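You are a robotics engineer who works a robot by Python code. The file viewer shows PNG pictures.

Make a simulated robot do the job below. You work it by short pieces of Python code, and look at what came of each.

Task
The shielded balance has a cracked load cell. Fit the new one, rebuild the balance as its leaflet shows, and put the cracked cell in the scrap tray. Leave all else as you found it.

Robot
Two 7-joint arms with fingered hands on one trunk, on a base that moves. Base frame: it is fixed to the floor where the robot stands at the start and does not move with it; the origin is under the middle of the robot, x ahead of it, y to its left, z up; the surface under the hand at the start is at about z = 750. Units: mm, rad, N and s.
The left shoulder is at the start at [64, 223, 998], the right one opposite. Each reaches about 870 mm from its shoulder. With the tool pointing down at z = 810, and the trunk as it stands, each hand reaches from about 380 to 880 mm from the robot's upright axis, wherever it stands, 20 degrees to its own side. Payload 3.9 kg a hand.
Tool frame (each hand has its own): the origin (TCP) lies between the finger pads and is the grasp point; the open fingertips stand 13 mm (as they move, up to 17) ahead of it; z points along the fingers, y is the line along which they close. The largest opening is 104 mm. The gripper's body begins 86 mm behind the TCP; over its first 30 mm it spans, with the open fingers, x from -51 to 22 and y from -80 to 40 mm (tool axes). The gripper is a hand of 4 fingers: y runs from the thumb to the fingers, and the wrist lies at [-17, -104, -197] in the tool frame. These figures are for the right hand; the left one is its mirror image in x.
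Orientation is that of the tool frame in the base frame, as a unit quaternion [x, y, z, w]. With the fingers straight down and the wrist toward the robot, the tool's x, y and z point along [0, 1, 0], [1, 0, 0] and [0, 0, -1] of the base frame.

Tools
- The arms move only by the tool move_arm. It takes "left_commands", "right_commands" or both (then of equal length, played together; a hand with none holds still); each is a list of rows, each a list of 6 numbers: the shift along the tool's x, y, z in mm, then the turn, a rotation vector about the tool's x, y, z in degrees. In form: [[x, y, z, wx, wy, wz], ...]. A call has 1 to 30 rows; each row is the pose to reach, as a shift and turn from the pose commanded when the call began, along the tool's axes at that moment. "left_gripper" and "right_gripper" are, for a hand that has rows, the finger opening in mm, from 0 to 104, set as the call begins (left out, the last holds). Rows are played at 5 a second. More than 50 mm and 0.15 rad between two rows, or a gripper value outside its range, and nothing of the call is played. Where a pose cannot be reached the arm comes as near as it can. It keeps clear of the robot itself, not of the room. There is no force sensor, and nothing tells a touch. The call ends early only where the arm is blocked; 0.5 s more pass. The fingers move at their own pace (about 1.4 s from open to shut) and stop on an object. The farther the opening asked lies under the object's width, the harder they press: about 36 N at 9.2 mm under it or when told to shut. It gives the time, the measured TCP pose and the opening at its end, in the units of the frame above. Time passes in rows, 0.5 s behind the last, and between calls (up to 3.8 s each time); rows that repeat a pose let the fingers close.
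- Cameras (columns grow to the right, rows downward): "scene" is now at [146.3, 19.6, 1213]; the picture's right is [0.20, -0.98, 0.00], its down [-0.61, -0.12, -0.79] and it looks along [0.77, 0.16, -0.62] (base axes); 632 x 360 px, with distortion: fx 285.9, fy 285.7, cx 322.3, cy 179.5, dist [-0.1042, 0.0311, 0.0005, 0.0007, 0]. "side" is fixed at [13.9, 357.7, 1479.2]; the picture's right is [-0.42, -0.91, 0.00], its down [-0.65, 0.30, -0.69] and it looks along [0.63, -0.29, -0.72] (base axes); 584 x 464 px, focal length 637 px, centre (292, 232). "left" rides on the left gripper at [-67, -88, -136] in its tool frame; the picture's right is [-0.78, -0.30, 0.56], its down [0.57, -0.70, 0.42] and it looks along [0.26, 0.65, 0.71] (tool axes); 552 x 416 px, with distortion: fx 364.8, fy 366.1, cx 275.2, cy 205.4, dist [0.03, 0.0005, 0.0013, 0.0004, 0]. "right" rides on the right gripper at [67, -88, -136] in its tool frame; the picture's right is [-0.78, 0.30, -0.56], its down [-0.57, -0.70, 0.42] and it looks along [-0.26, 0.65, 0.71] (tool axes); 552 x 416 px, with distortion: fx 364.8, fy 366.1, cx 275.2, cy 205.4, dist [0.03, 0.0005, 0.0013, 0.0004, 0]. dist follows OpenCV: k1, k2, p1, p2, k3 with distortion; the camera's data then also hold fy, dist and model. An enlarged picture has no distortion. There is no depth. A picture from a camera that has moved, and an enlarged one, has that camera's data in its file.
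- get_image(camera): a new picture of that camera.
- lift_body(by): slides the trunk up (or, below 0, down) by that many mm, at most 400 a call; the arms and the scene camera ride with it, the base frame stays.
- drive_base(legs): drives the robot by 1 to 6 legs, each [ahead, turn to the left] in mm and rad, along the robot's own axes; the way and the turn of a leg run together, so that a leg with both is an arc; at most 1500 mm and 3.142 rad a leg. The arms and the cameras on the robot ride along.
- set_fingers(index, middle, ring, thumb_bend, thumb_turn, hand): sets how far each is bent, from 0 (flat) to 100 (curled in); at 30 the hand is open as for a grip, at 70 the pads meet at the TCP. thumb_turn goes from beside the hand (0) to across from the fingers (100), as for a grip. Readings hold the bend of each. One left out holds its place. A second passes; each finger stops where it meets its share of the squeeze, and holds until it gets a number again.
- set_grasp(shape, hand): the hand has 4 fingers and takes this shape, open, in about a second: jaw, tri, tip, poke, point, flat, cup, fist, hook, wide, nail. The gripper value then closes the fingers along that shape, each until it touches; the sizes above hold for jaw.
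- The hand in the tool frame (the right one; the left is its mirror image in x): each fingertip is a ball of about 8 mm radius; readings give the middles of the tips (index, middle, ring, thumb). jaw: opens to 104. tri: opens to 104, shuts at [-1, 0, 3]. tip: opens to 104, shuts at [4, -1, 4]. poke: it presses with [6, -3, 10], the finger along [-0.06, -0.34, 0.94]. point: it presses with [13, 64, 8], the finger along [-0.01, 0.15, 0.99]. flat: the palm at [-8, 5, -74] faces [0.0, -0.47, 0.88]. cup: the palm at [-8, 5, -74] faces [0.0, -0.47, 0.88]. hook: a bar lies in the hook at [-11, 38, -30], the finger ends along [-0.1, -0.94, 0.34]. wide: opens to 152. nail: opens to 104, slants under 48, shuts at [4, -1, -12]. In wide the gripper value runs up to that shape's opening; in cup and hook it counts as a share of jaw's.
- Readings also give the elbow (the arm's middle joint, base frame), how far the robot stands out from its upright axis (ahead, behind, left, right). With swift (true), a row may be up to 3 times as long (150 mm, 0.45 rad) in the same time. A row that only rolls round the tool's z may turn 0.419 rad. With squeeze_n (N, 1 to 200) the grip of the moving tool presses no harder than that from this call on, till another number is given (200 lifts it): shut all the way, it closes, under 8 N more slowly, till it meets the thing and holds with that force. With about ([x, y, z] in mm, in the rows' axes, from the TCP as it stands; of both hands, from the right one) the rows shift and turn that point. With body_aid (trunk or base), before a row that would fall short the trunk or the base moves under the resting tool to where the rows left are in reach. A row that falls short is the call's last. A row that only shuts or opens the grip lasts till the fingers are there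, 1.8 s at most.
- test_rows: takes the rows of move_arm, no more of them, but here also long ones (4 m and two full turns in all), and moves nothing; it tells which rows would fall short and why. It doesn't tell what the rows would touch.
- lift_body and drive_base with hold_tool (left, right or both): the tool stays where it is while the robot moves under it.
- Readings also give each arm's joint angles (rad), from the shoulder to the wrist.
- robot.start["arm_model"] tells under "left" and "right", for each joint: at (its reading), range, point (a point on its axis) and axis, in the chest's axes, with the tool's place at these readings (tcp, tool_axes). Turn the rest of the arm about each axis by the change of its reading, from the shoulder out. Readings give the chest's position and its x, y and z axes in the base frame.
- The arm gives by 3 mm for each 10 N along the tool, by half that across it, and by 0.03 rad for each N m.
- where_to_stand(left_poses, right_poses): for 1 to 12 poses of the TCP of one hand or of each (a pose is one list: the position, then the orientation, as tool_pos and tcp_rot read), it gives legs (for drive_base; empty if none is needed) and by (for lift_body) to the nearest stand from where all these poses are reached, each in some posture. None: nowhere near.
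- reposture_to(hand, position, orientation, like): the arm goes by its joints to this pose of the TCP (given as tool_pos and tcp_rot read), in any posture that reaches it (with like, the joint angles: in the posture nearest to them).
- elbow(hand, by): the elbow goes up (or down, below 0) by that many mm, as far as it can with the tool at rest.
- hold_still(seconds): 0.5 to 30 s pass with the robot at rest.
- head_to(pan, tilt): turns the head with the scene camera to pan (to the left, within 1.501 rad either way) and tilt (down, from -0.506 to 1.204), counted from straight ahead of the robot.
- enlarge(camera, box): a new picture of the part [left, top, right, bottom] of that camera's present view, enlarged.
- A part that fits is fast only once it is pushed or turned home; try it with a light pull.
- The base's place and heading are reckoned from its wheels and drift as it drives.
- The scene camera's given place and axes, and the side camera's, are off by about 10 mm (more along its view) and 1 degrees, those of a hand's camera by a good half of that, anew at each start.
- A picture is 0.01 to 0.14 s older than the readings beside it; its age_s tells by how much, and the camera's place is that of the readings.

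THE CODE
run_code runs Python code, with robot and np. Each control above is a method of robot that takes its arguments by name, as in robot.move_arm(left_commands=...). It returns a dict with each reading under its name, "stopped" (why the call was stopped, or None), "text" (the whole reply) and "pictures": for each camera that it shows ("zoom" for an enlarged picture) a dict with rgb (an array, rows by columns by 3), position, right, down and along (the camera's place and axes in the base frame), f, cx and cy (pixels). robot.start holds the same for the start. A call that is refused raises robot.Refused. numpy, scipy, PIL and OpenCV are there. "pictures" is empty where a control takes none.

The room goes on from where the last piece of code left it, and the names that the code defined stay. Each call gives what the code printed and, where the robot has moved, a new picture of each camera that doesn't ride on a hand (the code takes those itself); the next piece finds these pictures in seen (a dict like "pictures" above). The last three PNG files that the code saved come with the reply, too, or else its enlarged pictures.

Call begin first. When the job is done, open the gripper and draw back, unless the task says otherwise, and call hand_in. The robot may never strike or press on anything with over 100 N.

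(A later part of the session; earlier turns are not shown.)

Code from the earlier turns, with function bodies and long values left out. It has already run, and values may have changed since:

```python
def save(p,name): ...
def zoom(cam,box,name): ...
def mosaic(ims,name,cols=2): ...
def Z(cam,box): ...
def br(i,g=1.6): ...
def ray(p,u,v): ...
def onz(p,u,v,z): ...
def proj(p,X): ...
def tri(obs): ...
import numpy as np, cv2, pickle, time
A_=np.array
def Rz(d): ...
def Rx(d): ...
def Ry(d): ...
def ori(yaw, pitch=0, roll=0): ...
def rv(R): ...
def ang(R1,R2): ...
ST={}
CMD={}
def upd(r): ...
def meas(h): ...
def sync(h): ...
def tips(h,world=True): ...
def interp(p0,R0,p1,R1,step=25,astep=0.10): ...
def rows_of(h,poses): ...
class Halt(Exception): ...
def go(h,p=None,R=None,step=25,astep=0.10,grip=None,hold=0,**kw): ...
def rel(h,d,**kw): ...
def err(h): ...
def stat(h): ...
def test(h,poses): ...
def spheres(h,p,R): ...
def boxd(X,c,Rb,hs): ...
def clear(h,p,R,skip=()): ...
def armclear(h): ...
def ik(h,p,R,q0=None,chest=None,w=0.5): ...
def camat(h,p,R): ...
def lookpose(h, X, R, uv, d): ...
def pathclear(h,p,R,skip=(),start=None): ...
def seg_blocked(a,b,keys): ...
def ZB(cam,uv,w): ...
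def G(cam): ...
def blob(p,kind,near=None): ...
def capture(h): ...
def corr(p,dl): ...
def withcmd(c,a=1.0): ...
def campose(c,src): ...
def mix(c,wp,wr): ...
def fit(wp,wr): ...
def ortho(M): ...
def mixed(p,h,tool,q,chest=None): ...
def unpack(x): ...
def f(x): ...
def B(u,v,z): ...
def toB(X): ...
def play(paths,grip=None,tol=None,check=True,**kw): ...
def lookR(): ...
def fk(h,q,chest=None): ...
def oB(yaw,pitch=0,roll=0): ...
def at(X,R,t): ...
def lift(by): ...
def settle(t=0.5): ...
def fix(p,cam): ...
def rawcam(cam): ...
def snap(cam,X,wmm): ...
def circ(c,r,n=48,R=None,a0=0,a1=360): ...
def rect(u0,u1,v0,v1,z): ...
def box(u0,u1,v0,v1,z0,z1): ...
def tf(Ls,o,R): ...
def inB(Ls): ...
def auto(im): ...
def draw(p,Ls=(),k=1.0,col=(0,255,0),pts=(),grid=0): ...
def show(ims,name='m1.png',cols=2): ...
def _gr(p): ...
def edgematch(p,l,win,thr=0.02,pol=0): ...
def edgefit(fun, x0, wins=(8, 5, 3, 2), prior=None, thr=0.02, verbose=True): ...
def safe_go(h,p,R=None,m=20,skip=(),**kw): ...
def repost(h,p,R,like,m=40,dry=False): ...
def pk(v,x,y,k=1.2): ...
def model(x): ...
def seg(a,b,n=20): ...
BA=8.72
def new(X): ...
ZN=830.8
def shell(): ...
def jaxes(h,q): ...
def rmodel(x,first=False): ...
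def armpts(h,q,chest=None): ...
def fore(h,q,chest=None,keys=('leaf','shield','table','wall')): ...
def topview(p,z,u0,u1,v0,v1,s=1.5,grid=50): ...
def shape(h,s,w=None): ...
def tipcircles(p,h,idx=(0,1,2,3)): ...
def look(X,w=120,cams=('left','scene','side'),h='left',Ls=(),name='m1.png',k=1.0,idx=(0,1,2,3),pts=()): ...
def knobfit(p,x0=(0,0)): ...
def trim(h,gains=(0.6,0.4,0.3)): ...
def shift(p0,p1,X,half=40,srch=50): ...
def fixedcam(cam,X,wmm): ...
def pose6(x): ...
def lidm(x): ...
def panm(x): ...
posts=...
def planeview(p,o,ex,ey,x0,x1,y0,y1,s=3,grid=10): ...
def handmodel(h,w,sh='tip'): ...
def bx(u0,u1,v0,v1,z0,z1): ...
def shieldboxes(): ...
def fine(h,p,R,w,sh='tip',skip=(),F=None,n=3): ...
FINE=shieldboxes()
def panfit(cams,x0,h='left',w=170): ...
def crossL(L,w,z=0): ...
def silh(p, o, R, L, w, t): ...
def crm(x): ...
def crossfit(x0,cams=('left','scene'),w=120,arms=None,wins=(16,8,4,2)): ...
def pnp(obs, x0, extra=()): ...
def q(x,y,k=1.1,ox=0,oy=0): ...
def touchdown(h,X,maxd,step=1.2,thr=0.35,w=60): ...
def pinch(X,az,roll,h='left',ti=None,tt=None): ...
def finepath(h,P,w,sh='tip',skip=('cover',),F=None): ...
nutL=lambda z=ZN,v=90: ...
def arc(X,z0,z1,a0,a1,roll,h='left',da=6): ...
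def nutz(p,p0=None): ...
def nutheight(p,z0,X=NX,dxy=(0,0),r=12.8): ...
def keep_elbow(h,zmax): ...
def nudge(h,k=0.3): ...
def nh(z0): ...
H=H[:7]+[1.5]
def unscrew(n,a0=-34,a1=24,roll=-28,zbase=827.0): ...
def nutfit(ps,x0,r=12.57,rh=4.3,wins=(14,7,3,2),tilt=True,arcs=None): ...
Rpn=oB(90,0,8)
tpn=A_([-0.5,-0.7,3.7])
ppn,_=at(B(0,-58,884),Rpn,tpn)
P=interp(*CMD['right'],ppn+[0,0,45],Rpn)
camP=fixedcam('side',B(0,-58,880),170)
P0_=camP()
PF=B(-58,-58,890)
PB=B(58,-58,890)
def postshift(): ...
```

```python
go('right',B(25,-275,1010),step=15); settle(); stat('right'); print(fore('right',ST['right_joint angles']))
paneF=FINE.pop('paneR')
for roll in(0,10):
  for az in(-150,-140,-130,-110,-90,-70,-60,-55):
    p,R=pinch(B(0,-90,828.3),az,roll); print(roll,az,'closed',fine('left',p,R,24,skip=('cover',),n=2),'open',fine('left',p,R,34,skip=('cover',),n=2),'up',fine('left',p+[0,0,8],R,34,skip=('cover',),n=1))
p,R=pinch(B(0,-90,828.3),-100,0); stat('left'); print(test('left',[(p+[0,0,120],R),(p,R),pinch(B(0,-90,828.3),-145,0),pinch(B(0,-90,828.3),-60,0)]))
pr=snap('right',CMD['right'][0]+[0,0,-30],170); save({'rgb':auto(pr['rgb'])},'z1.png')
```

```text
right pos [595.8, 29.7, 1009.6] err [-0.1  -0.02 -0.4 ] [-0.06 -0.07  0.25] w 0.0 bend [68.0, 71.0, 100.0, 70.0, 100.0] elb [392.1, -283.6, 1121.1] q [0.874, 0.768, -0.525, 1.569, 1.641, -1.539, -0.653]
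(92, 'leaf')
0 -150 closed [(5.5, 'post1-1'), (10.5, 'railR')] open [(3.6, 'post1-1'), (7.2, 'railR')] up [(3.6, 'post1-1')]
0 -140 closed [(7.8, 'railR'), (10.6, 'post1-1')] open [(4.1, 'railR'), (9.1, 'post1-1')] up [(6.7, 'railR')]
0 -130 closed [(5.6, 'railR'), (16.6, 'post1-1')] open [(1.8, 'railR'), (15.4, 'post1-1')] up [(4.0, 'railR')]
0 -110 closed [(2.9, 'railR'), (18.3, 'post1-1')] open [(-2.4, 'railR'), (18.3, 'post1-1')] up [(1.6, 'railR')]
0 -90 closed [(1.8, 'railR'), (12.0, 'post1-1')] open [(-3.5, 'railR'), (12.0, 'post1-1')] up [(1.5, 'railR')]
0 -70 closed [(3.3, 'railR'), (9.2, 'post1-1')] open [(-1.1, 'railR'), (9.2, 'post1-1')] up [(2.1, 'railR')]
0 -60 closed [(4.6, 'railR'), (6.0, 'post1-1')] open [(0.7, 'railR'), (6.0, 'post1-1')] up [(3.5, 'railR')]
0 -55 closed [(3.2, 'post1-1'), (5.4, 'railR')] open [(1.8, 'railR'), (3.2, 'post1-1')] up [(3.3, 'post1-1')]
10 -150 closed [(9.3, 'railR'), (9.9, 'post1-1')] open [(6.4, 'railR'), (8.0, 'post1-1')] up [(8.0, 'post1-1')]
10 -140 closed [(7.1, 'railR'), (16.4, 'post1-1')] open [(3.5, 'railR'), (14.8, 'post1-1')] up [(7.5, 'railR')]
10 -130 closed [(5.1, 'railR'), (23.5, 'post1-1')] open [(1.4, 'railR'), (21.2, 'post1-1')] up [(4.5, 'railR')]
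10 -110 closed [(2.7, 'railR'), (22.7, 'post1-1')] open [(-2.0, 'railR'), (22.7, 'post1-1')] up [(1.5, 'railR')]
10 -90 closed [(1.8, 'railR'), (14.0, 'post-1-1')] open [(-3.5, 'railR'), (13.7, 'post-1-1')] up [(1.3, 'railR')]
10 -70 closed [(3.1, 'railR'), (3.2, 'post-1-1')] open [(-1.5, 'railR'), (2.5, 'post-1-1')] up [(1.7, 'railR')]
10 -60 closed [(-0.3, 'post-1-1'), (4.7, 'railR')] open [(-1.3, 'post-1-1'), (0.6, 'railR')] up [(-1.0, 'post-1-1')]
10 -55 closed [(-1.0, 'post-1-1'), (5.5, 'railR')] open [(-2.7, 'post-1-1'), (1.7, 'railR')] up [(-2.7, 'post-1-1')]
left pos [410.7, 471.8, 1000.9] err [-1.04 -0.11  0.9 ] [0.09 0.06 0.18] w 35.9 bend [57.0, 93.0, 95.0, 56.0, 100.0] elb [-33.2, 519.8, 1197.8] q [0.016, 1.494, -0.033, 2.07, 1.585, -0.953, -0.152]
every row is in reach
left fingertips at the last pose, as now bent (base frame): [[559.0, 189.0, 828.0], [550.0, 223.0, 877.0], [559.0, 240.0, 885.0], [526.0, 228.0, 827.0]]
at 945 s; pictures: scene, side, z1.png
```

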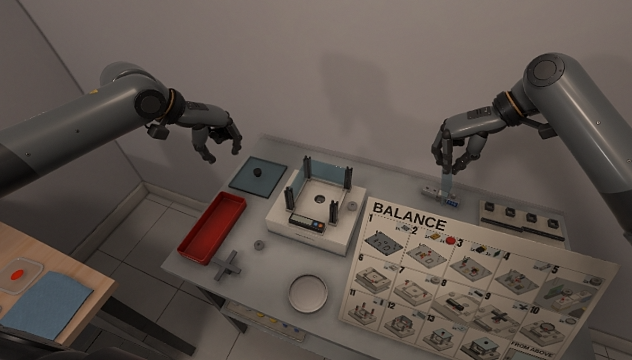

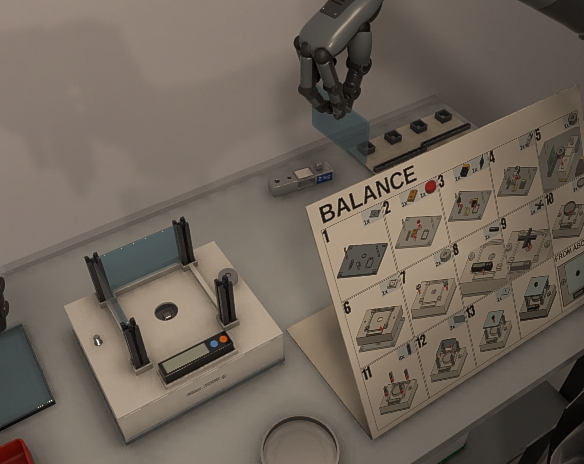

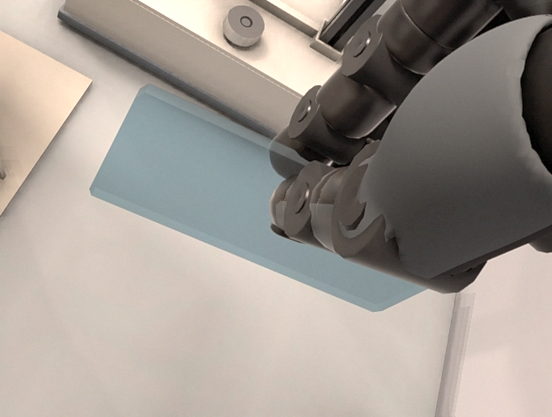

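```python
keep_elbow('left',1090); stat('left')
NX=B(0,-90,ZN); settle(); camN=fixedcam('right',NX,60); n0=camN()
xr=edgefit(lambda x:[(n0,circ(NX+[x[0],x[1],0],12.57,40))],[0,0],wins=(12,6,3,2),prior=[2,2]); 
xh=edgefit(lambda x:[(n0,circ(NX+[x[0],x[1],0],4.3,24))],xr,wins=(3,2),prior=[.3,.3],thr=0.01); xh=np.r_[xh,4.3]; print(xr,xh)
go('left',grip=32)
p,R=pinch(B(0,-90,828.3),-135,2)
P=interp(*CMD['left'],B(0,0,975),oB(-80))+interp(B(0,0,975),oB(-80),p+[0,0,110],R); print(finepath('left',P,34))
play({'left':P}); print(finepath('left',interp(p+[0,0,110],R,p,R,5),34))
go('left',p+[0,0,18],step=12); trim('left'); stat('left'); print(toB(tips('left'))[[0,3]],fore('left',ST['left_joint angles']))
ps=look(B(0,-90,835),90,cams=('left','scene','side','right'),Ls=nutL(v=-90),k=1.1,idx=(0,3))
```

```text
left pos [411.2, 472.9, 1001.8] err [-0.54  0.99  1.8 ] [0.09 0.06 0.18] w 36.0 bend [57.0, 93.0, 95.0, 56.0, 100.0] elb [-10.4, 485.0, 1074.6] q [0.072, 1.023, 0.14, 2.068, 1.29, -1.363, -0.204]
fit n 43 of 41 med px 0.15
fit n 27 of 25 med px 0.08
[ 0.45 -0.58] [ 0.45 -0.58  4.3 ]
(43.1, 'post1-1')
(2.8, 'railR')
left pos [546.5, 207.3, 850.0] err [0.12 0.94 0.25] [-0.01 -0.21  0.12] w 29.8 bend [58.0, 93.0, 95.0, 59.0, 100.0] elb [253.9, 342.4, 1081.8] q [0.935, 0.361, -0.67, 1.025, 1.515, -1.665, -1.646]
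[[ -16.4  -106.34  845.4 ]
 [  16.75  -71.69  845.87]] (60, 'shield')
at 957 s; pictures: scene, side, m1.png
```

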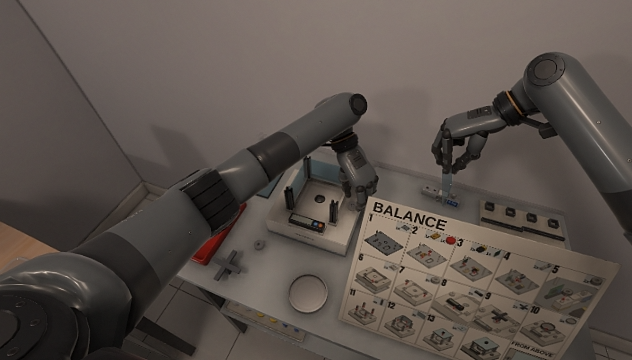

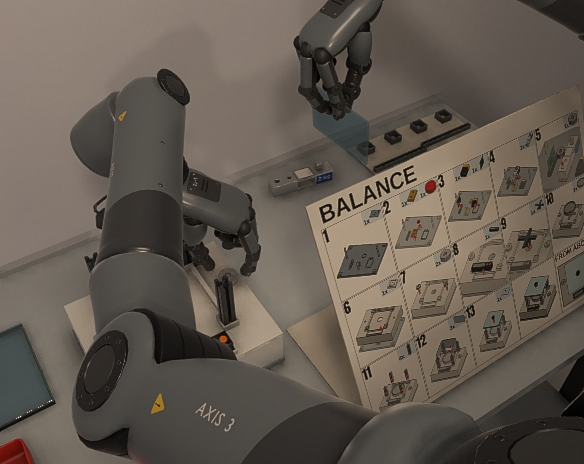

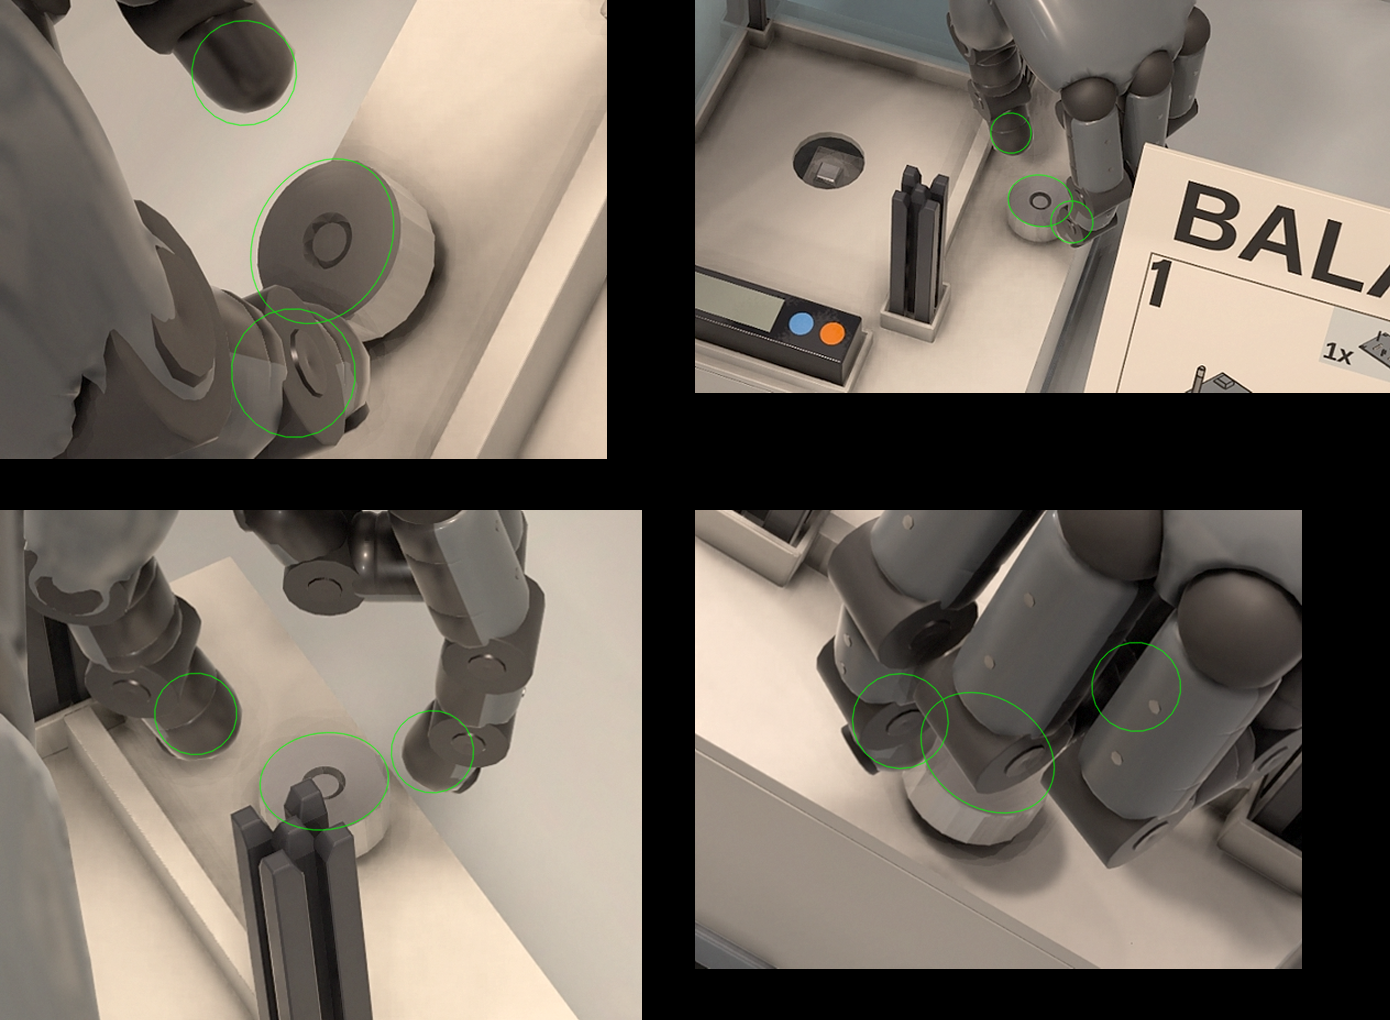

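```python
NP=B(0.3,-90.6,0); zz=828.3; RO=2
camB=fixedcam('scene',B(-90,-30,836),160); b0=camB()
go('left',*pinch([NP[0],NP[1],zz+6],-141,RO),step=6); go('left',*pinch([NP[0],NP[1],zz],-141,RO),step=4); settle(); stat('left')
go('left',grip=0,squeeze_n=22); settle(); stat('left'); print(toB(tips('left'))[[0,3]])
ims=[]
for a0,a1 in((-141,-100),(-100,-64)):
    play({'left':arc(NX*0+NP,zz,zz+0.1,a0,a1,RO,da=4)}); settle(); stat('left'); print(fore('left',ST['left_joint angles']),toB(tips('left'))[[0,3]])
    ims+=[draw(snap(c,NX,80),[],0.8) for c in('left','scene','right')]
print('balance',shift(b0,camB(),B(-90,-30,836))); show(ims,cols=3)
```

```text
left pos [545.6, 206.9, 828.9] err [-0.9   1.42 -2.85] [-0.16 -0.08 -0.03] w 29.8 bend [58.0, 93.0, 95.0, 59.0, 100.0] elb [267.6, 323.9, 1088.4] q [0.984, 0.302, -0.705, 0.876, 1.508, -1.693, -1.801]
left pos [544.7, 206.2, 830.1] err [-1.8   0.72 -1.65] [-0.16 -0.08  0.08] w 17.0 bend [65.0, 100.0, 100.0, 62.0, 100.0] elb [265.3, 323.1, 1089.8] q [0.979, 0.304, -0.705, 0.881, 1.508, -1.693, -1.799]
[[ -14.76 -100.86  827.66]
 [  15.6   -80.62  826.63]]
left pos [546.9, 207.1, 830.4] err [-0.68 -1.01 -1.45] [-0.17  0.04 -0.08] w 16.2 bend [64.0, 100.0, 100.0, 63.0, 100.0] elb [191.5, 379.3, 1038.9] q [0.674, 0.478, -0.609, 1.393, 1.347, -1.318, -1.07]
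(41, 'shield') [[  -3.31 -108.75  828.  ]
 [   3.34  -73.71  826.02]]
left pos [546.1, 210.4, 830.2] err [-0.79 -0.11 -1.65] [ 0.12 -0.02 -0.09] w 16.4 bend [64.0, 100.0, 100.0, 63.0, 100.0] elb [131.2, 382.0, 999.2] q [0.449, 0.494, -0.602, 1.688, 0.85, -1.086, -0.332]
(42, 'shield') [[   7.39 -106.18  827.72]
 [  -8.2   -73.43  826.27]]
balance (array([0.14, 0.39]), 0.9019519686698914)
at 967 s; pictures: scene, side, m1.png
```

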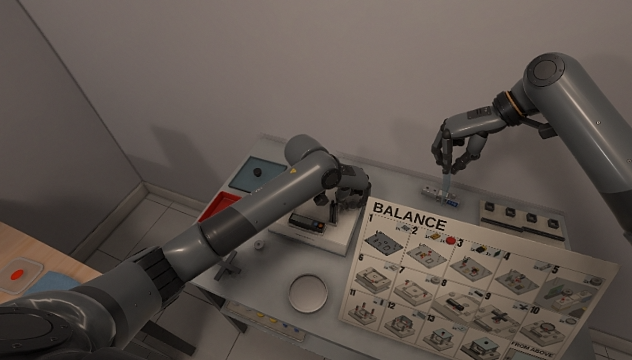

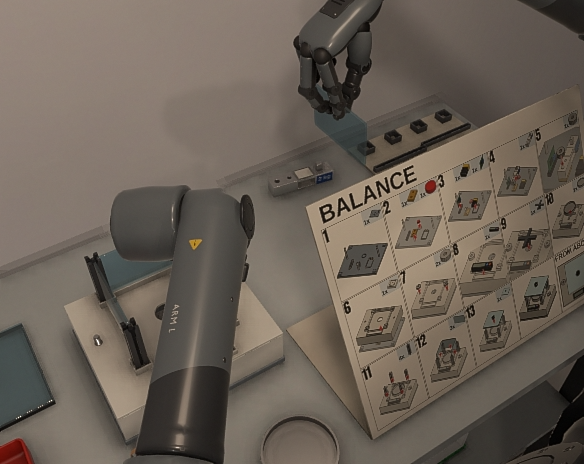

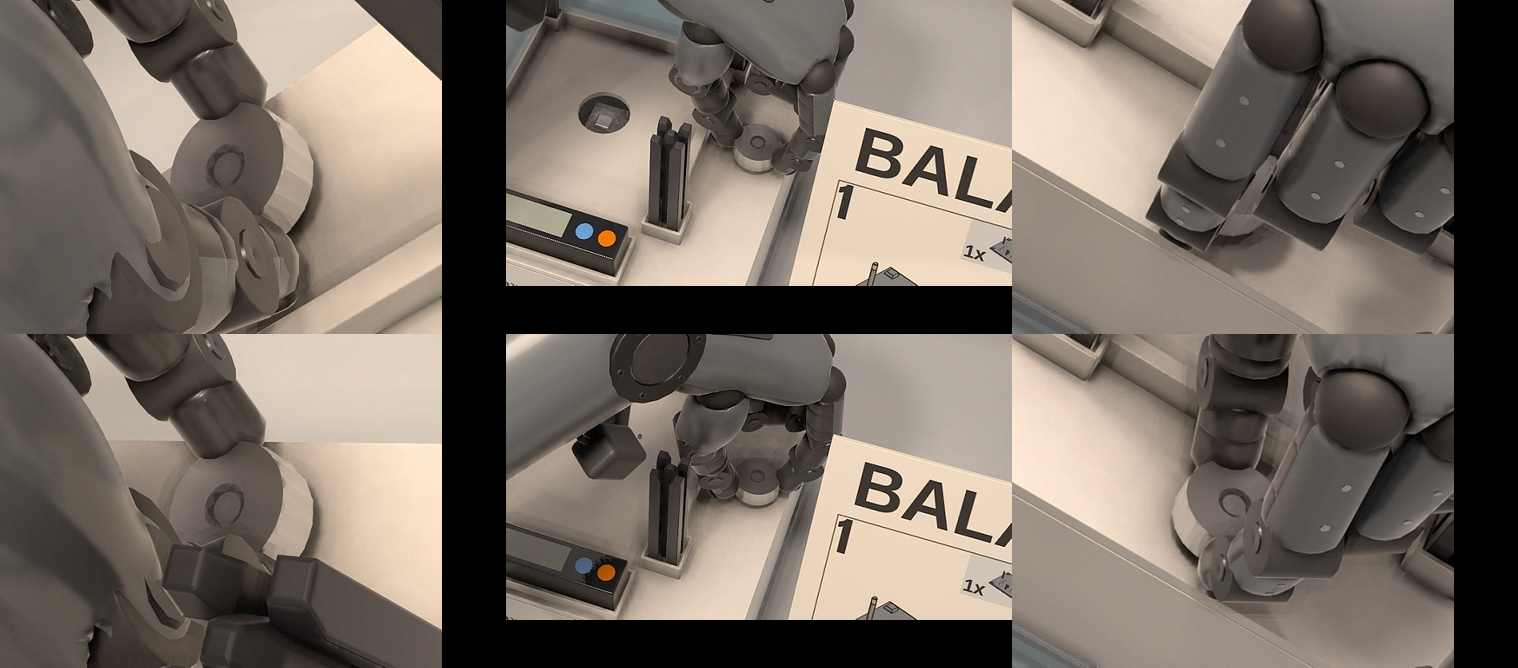

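```python
def unscrew2(n,NP,a0,a1,roll,zbase,ret=11,ze=1010,op=32,pull_from=3.8):
    for k in range(n):
        z=zbase+H[-1]
        if H[-1]>pull_from: go('left',*pinch([NP[0],NP[1],z+0.5],a1,roll))
        go('left',grip=op)
        P=[pinch([NP[0],NP[1],z+ret*0.6],a1,roll)]+arc(NP,z+ret,z+ret,a1,a0,roll,da=8)+[pinch([NP[0],NP[1],z+ret*0.4],a0,roll),pinch([NP[0],NP[1],z],a0,roll)]
        nudge('left',0.2); play({'left':P},check=False); nudge('left',0.2)
        go('left',*pinch([NP[0],NP[1],z],a0,roll)); go('left',grip=0,squeeze_n=16); wq=ST['left_width']
        play({'left':arc(NP,z,z+(2.3 if H[-1]>pull_from else 0.4),a0,a1,roll,da=6.5)},check=False); e=err('left')[0]
        h_,p=nh(H[-1]+0.27); H.append(h_); print(len(H),round(h_,2),wq,e,ST['left_elbow'],ST['left_joint angles'][:3],fore('left',ST['left_joint angles']))
        if h_-H[-2]>1.0 or wq<13: return p
        keep_elbow('left',ze)
    return p
H=[nh(0.27)[0]]; print(H)
p=unscrew2(9,NP,-141,-64,RO,828.3)
pr2=snap('right',CMD['right'][0]+[0,0,-30],170)
show([draw(p,[circ(NX+[xh[0],xh[1],H[-1]],xh[2])],1),draw(snap('left',NX,70),[],1),auto(pr2['rgb']),draw(snap('scene',NX,200),inB(posts+shell()),1)])
```

```text
[np.float64(-0.030000000000000138)]
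2 0.34 19.5 [-0.89  0.89 -0.42] [132.9, 387.3, 1004.5] [0.463, 0.522, -0.627] (45, 'shield')
3 0.71 24.4 [-1.59  0.09  0.41] [135.8, 391.4, 1005.6] [0.469, 0.543, -0.646] (42, 'shield')
4 0.68 21.4 [-0.09  1.19  0.24] [135.3, 399.5, 1014.0] [0.485, 0.569, -0.674] (44, 'shield')
5 0.95 18.6 [0.51 0.39 2.17] [139.5, 402.6, 1018.9] [0.503, 0.586, -0.696] (45, 'shield')
6 1.82 17.7 [ 0.91 -0.41  0.8 ] [140.3, 409.1, 1026.4] [0.525, 0.62, -0.735] (45, 'shield')
7 1.99 19.6 [0.31 0.89 0.53] [133.9, 383.0, 1005.3] [0.459, 0.515, -0.616] (44, 'shield')
8 2.16 18.2 [ 0.81  0.39 -1.04] [134.8, 387.8, 1005.7] [0.466, 0.527, -0.634] (44, 'shield')
9 2.13 23.0 [0.21 0.59 0.29] [133.8, 392.2, 1011.4] [0.482, 0.552, -0.658] (46, 'shield')
10 2.1 19.9 [0.31 0.29 0.12] [136.7, 398.6, 1017.4] [0.497, 0.574, -0.681] (45, 'shield')
at 1051 s; pictures: scene, side, m1.png
```

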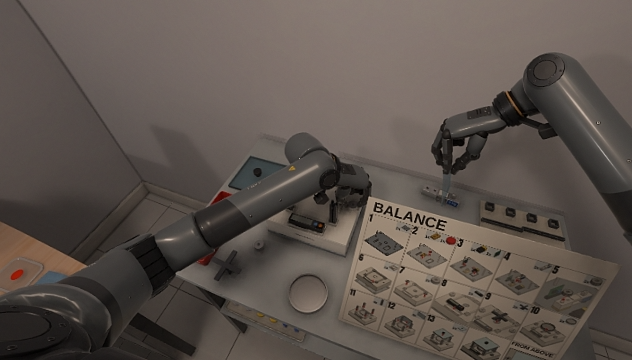

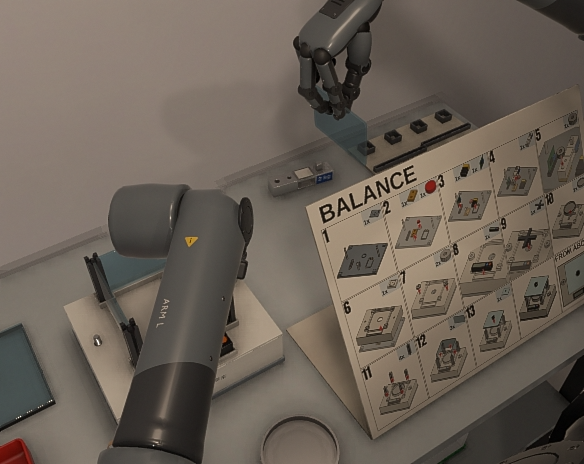

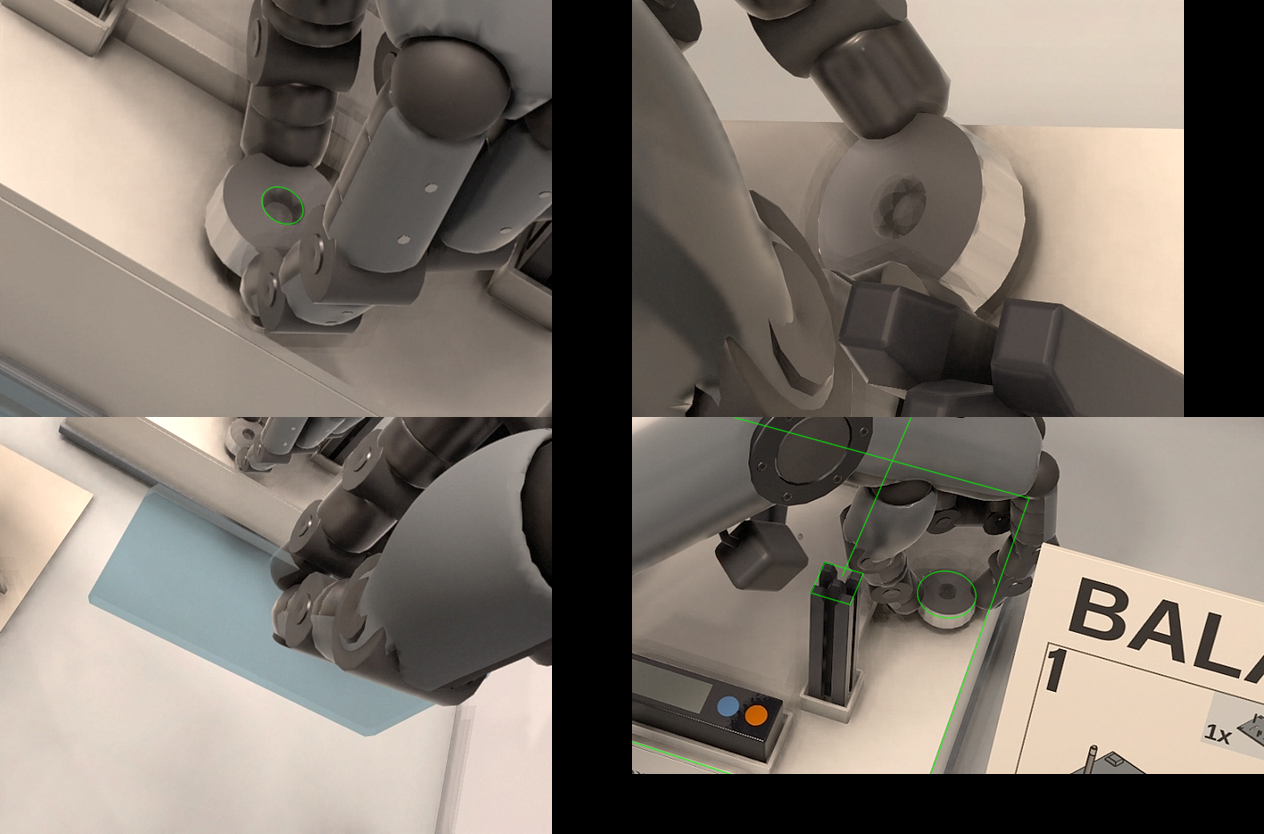

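```python
def panesil(p,o,R,sel=(0,1,2,3)):
    out=[]
    E=[((-48,35),(-12,35),(0,1)),((-54,-30),(-54,30),(-1,0)),((-48,-35),(48,-35),(0,-1)),((54,-30),(54,0),(1,0))]
    c=R.T@(p['position']-o); sv=np.sign(c[1])
    for k in sel:
        a,b,n=E[k]; vis=(c[[0,2]]-A_(a))@A_(n)>0; y=-sv*1.5 if vis else sv*1.5
        out.append(seg((a[0],y,a[1]),(b[0],y,b[1]),16)@R.T+o)
    return out
def panefit(ps,x0,wins=(20,10,5,2),prior=(4,4,4,6,6,6),sel=None):
    def m(x):
        o,R=pose6(x); return [(p,l) for p in ps for l in panesil(p,o,R,(sel or {}).get(p['cam'],(0,1,2,3)))]
    x=edgefit(m,x0,wins=wins,prior=prior); print('pane',x); return x,m(x)
pm,Rm=meas('right'); c0=toB(pm+Rm@tpn)+[0,0,-25]
ims=[]
x=np.r_[c0,-3,0,4]
for p_ in(pr,pr2):
    x,M_=panefit([p_],x); ims.append(draw(p_,[l for q_,l in M_],1)); print(x[:3]-c0)
go('right',grip=0,squeeze_n=30); settle(); stat('right'); print(ST['right_fingertips'])
pr3=snap('right',CMD['right'][0]+[0,0,-30],170); x,M_=panefit([pr3],x); ims.append(draw(pr3,[l for q_,l in M_],1)); print(x[:3]-c0); XPN=x
ims.append(draw(snap('side',B(*x[:3]),170),tf(box(-54,54,-1.5,1.5,-35,35),*pose6(x)),1))
show(ims)
```

```text
fit n 71 of 68 med px 0.08
pane [  26.32 -278.    982.93   -0.98   -0.81    4.82]
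[ 1.29 -3.28  0.76]
fit n 74 of 68 med px 0.1
pane [  25.63 -276.83  983.64   -4.16    0.56    2.07]
[ 0.59 -2.11  1.47]
right pos [595.8, 30.6, 1010.9] err [-0.1   0.88  0.9 ] [-0.06 -0.07  0.25] w 0.0 bend [70.0, 71.0, 100.0, 70.0, 100.0] elb [391.3, -285.2, 1121.0] q [0.874, 0.768, -0.524, 1.571, 1.641, -1.539, -0.653]
[[7.1, 6.8, 4.7], [-10.8, 4.9, 3.5], [-29.9, -3.9, -64.1], [1.6, -5.9, 2.3]]
fit n 74 of 68 med px 0.08
pane [  25.05 -278.83  983.32   -6.36    0.97   -6.21]
[ 0.02 -4.11  1.15]
at 1052 s; pictures: scene, side, m1.png
```

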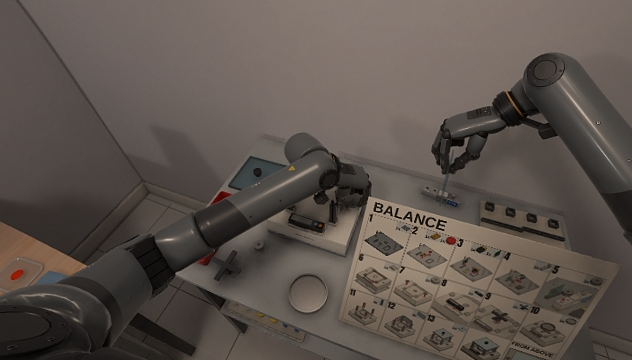

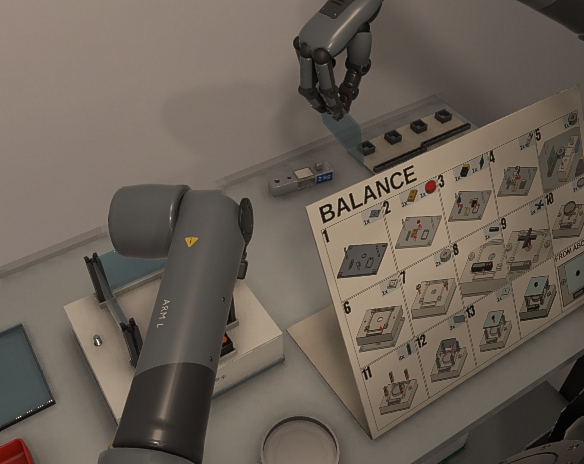

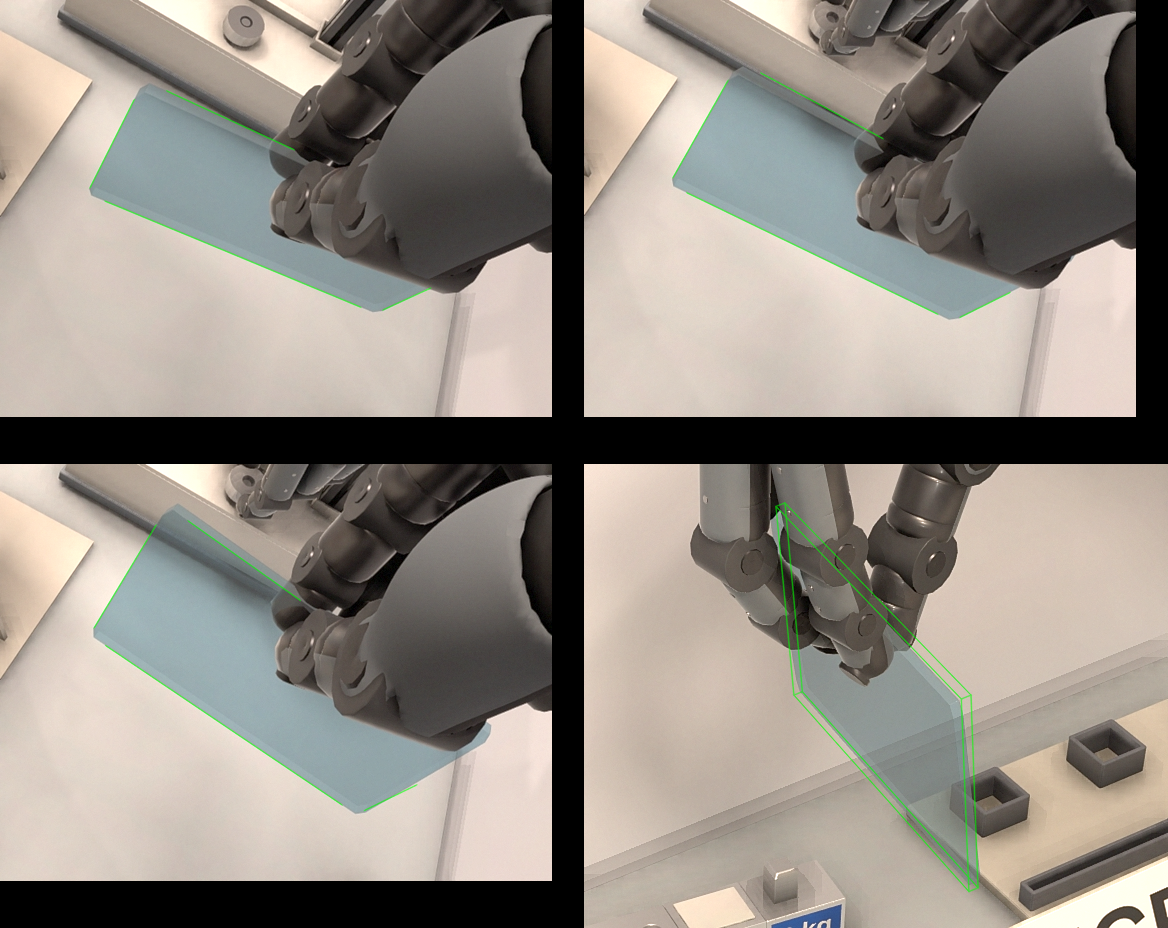

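```python
H[-1]=2.5
p=unscrew2(12,NP,-141,-64,RO,828.0)
pr2=snap('right',CMD['right'][0]+[0,0,-30],170)
show([draw(p,[circ(NX+[xh[0],xh[1],H[-1]],xh[2])],1),draw(snap('left',NX,70),[],1),auto(pr2['rgb']),draw(snap('scene',NX,200),inB(posts+shell()),1)])
```

```text
11 2.97 22.8 [ 0.51  0.79 -0.25] [137.5, 406.4, 1021.5] [0.511, 0.602, -0.712] (44, 'shield')
12 3.04 19.9 [ 0.01  0.39 -1.62] [139.6, 407.8, 1023.0] [0.524, 0.62, -0.731] (44, 'shield')
13 3.51 21.6 [ 0.21  0.89 -0.19] [137.2, 398.1, 1012.9] [0.489, 0.562, -0.667] (46, 'shield')
14 3.58 20.7 [ 0.11 -1.31  0.04] [136.2, 397.2, 1013.8] [0.494, 0.576, -0.686] (46, 'shield')
15 3.65 17.8 [0.31 0.79 0.67] [139.4, 405.9, 1020.5] [0.518, 0.607, -0.714] (47, 'shield')
16 4.02 17.8 [ 0.51  0.19 -1.5 ] [141.2, 412.4, 1026.2] [0.531, 0.621, -0.735] (45, 'shield')
17 4.29 20.2 [ 0.31  0.09 -0.27] [135.2, 387.9, 1005.1] [0.468, 0.524, -0.625] (48, 'shield')
18 4.56 20.2 [ 0.51  0.39 -1.84] [135.5, 393.0, 1008.3] [0.476, 0.548, -0.646] (46, 'shield')
19 5.53 20.8 [ 0.31  0.49 -1.71] [135.5, 398.4, 1014.3] [0.489, 0.567, -0.663] (48, 'shield')
20 5.1 19.3 [ 2.31  2.79 -2.08] [138.3, 402.1, 1014.3] [0.503, 0.59, -0.689] (48, 'shield')
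21 8.37 18.0 [-0.69  0.89  0.85] [141.0, 408.4, 1023.2] [0.52, 0.614, -0.716] (50, 'shield')
at 1156 s; pictures: scene, side, m1.png
```

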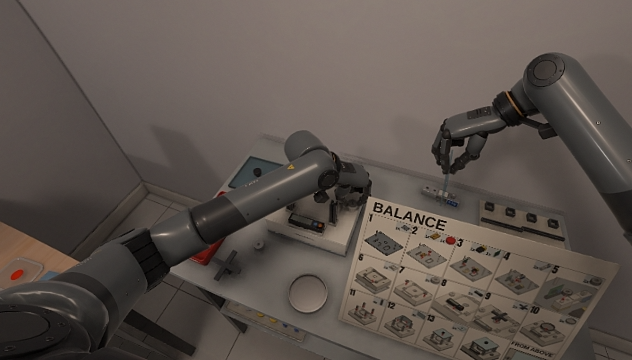

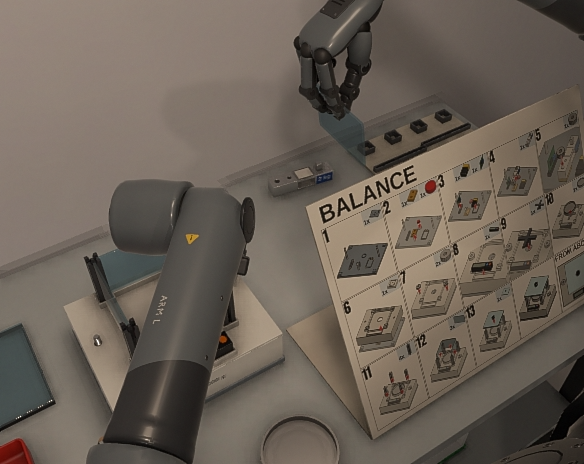

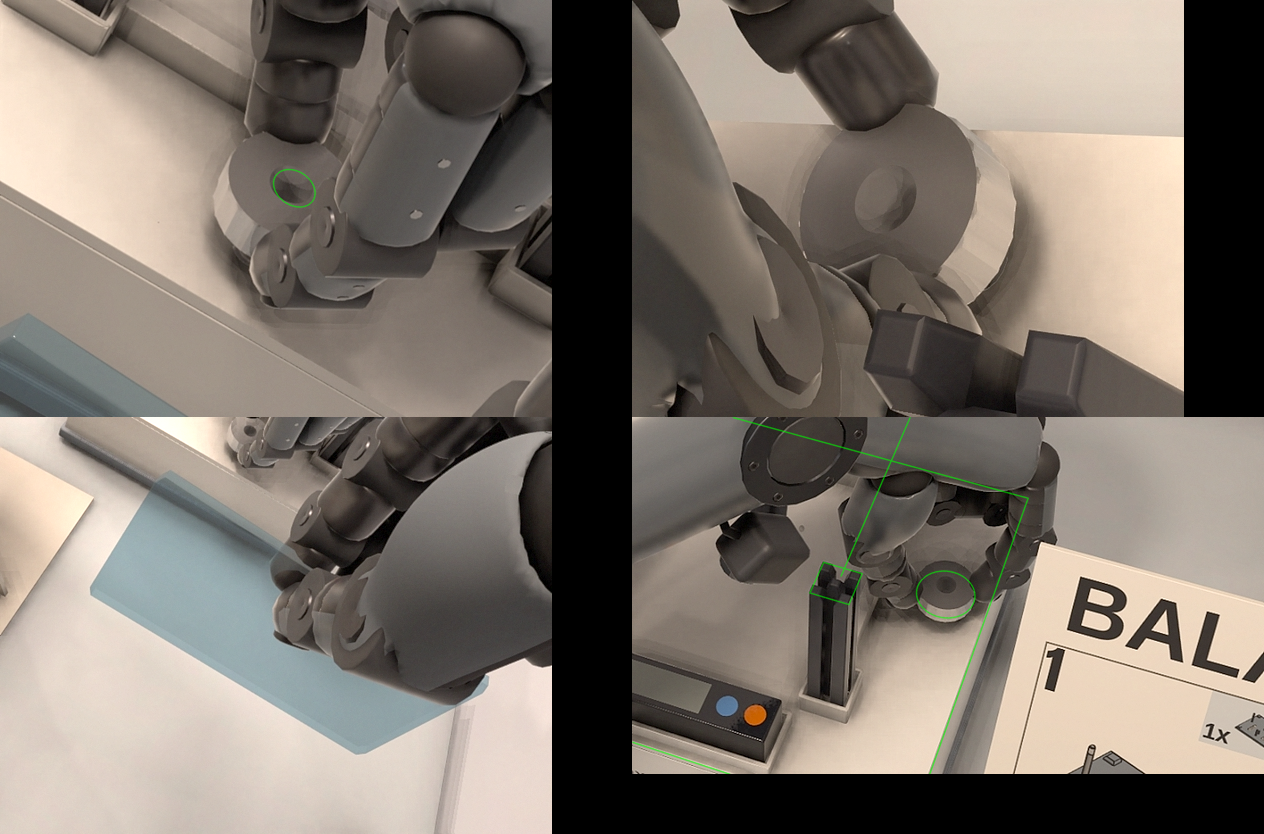

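```python
rel('left',[0,0,14],step=3); settle(); zc=828+5.1+2.3+14
play({'left':arc(NP,zc,zc+10,-64,-85,RO,da=5)}); settle(); stat('left')
ps=[snap(c,B(0,-90,862),80) for c in('left','scene')]
x,M_=nutfit(ps,[0,-90,862.5,0,0]); im1=[draw(p,[l for q_,l in M_ if q_ is p],0.9) for p in ps]
pm,Rm=meas('left'); tn=Rm.T@(B(*x[:3])-pm); print('nut top in tool',tn)
assert ST['left_width']>15 and abs(x[2]-862)<4
R=CMD['left'][1]; NRP=(-158,52)
W=[at(B(0,-90,935),R,tn),at(B(-100,0,935),R,tn),at(B(-160,50,880),R,tn),at(B(*NRP,770),R,tn)]
cl=finepath('left',sum([interp(*a,*b,8) for a,b in zip([CMD['left']]+W[:-1],W)],[]),22,skip=()); print(cl)
assert cl[0]>6
for w in W: go('left',*w,step=15)
settle(); stat('left')
ps=[snap('left',B(*NRP,768),75),snap('scene',B(*NRP,768),75)]
x,M_=nutfit(ps,[*NRP,769,x[3],x[4]]); show(im1+[draw(p,[l for q_,l in M_ if q_ is p],0.9) for p in ps])
```

```text
left pos [545.6, 208.5, 862.7] err [-1.88 -0.66 -0.15] [0.15 0.01 0.51] w 18.2 bend [65.0, 100.0, 100.0, 61.0, 100.0] elb [169.9, 414.9, 1050.0] q [0.651, 0.634, -0.696, 1.623, 1.286, -1.138, -0.672]
fit n 99 of 132 med px 0.27
nut [ -1.47 -90.11 859.88   0.4    1.01]
nut top in tool [-3.6  -1.76  2.66]
(-2.0, 'cover')
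Traceback (most recent call last):
  File "code82", line 10, in <module>
    assert cl[0]>6
           ^^^^^^^
AssertionError
at 1159 s; pictures: scene, side, 1311_zoom.png, 1313_zoom.png
```

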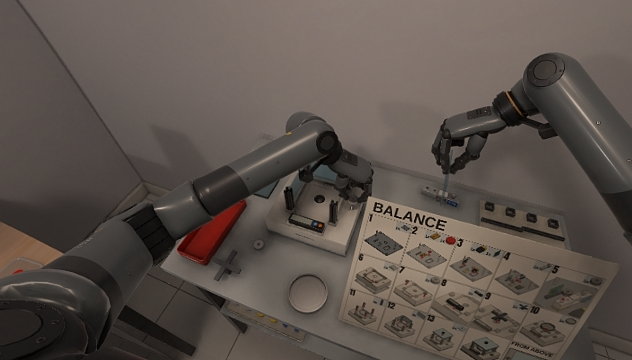

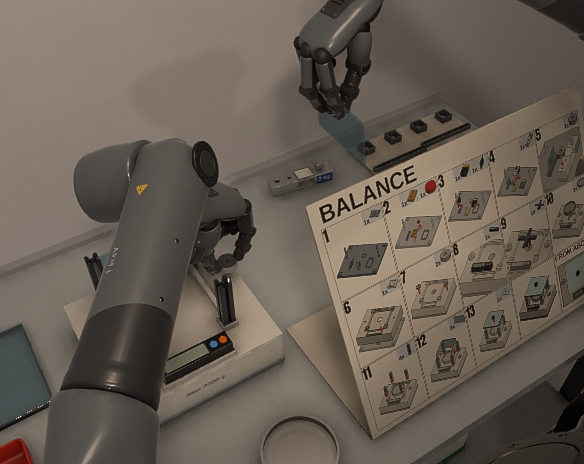

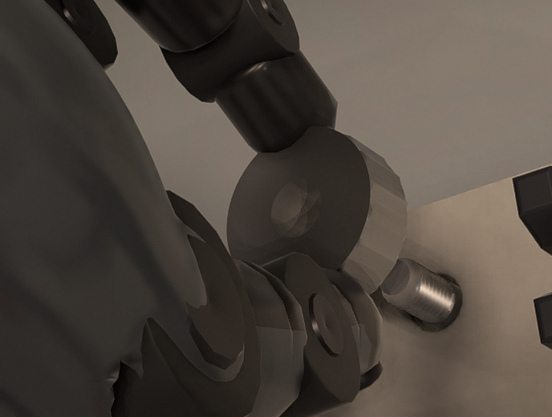

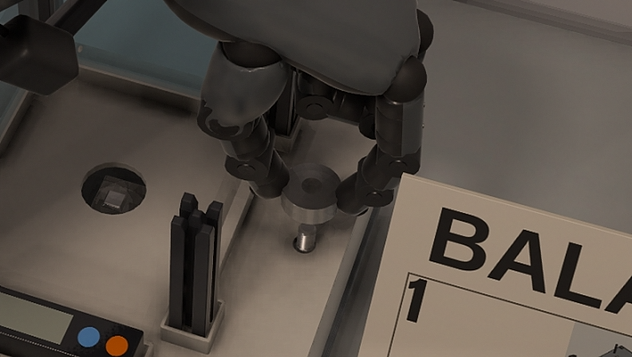

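```python
def studfit(ps,x0):
    def m(x): return [(p,circ(B(*x),2.9,20)) for p in ps]
    x=edgefit(m,x0,wins=(10,5,2),prior=[2,2,2],thr=0.012); print('stud',x); return x,m(x)
rel('left',Rz(BA)@[1.5,-0.2,0]+[0,0,-11],step=4); settle()
ps=[snap(c,B(0,-90,842),80) for c in('left','scene','right')]
x,M_=nutfit(ps[:2],[0,-90.3,849,0,0]); stat('left')
show([draw(p,[l for q_,l in M_ if q_ is p]+inB([circ((0.2,-90.2,830.8),2.9),circ((0.2,-90.2,816),5)]),1) for p in ps])
```

```text
fit n 126 of 132 med px 0.33
nut [  0.6  -91.14 851.03   0.18  -0.17]
left pos [549.4, 207.6, 852.6] err [ 0.41 -1.59  0.75] [0.13 0.12 0.51] w 18.8 bend [64.0, 100.0, 100.0, 61.0, 100.0] elb [169.2, 409.3, 1045.7] q [0.653, 0.616, -0.705, 1.588, 1.285, -1.124, -0.695]
at 1161 s; pictures: scene, side, m1.png
```

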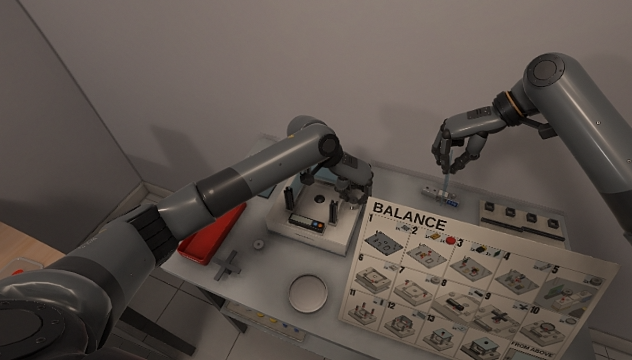

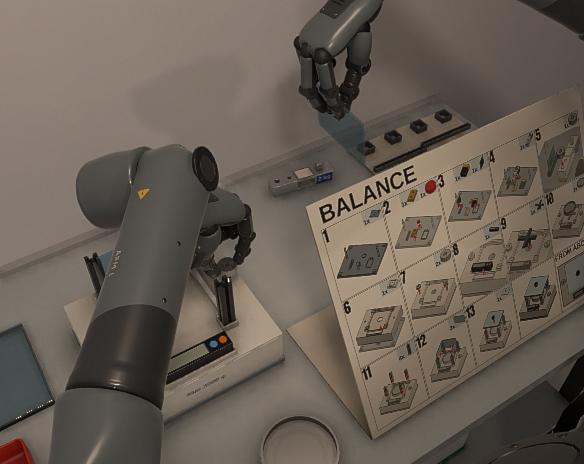

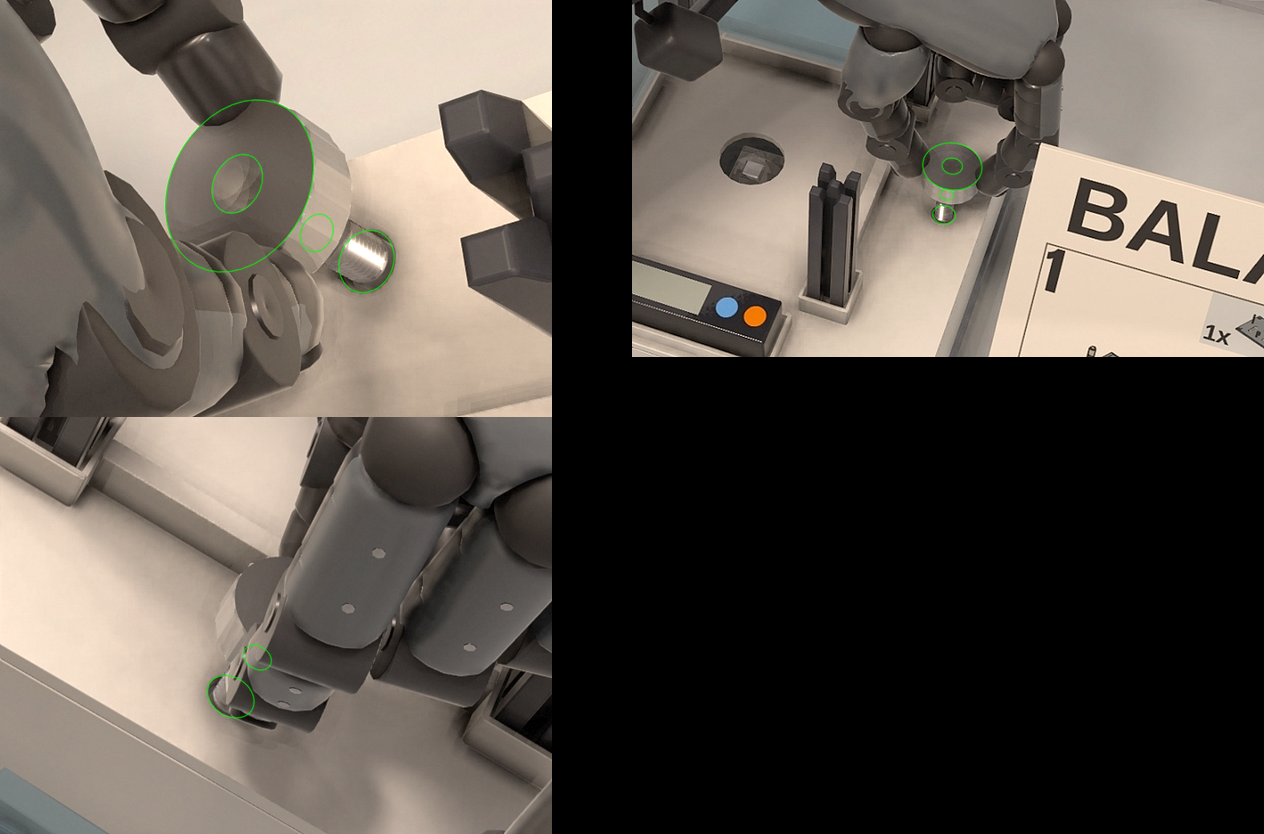

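```python
rel('left',Rz(BA)@[-0.3,0.6,0]+[0,0,-4],step=2); settle()
hit=touchdown('left',B(0,-90,847),12,step=1.5,thr=0.5,w=50)
ps=[snap(c,B(0,-90,838),80) for c in('left','scene')]
x,M_=nutfit(ps,[0.2,-90.3,toB(meas('left')[0])[2]-1.5,0,0]); stat('left')
show([draw(p,[l for q_,l in M_ if q_ is p],1) for p in ps])
```

```text
1.5 [547.9, 210.1, 846.1] [-0.02 -0.02] 0.98
3.0 [547.8, 209.9, 844.5] [-0.04 -0.03] 0.95
4.5 [547.8, 209.6, 842.5] [-0.28 -0.69] 0.75
fit n 123 of 132 med px 0.46
nut [ -0.16 -89.05 841.38   0.27  -0.07]
left pos [547.8, 209.6, 842.5] err [-0.8  -0.14 -0.85] [0.15 0.01 0.51] w 18.8 bend [64.0, 100.0, 100.0, 61.0, 100.0] elb [170.4, 408.1, 1044.3] q [0.644, 0.613, -0.71, 1.574, 1.281, -1.112, -0.709]
at 1166 s; pictures: scene, side, m1.png
```

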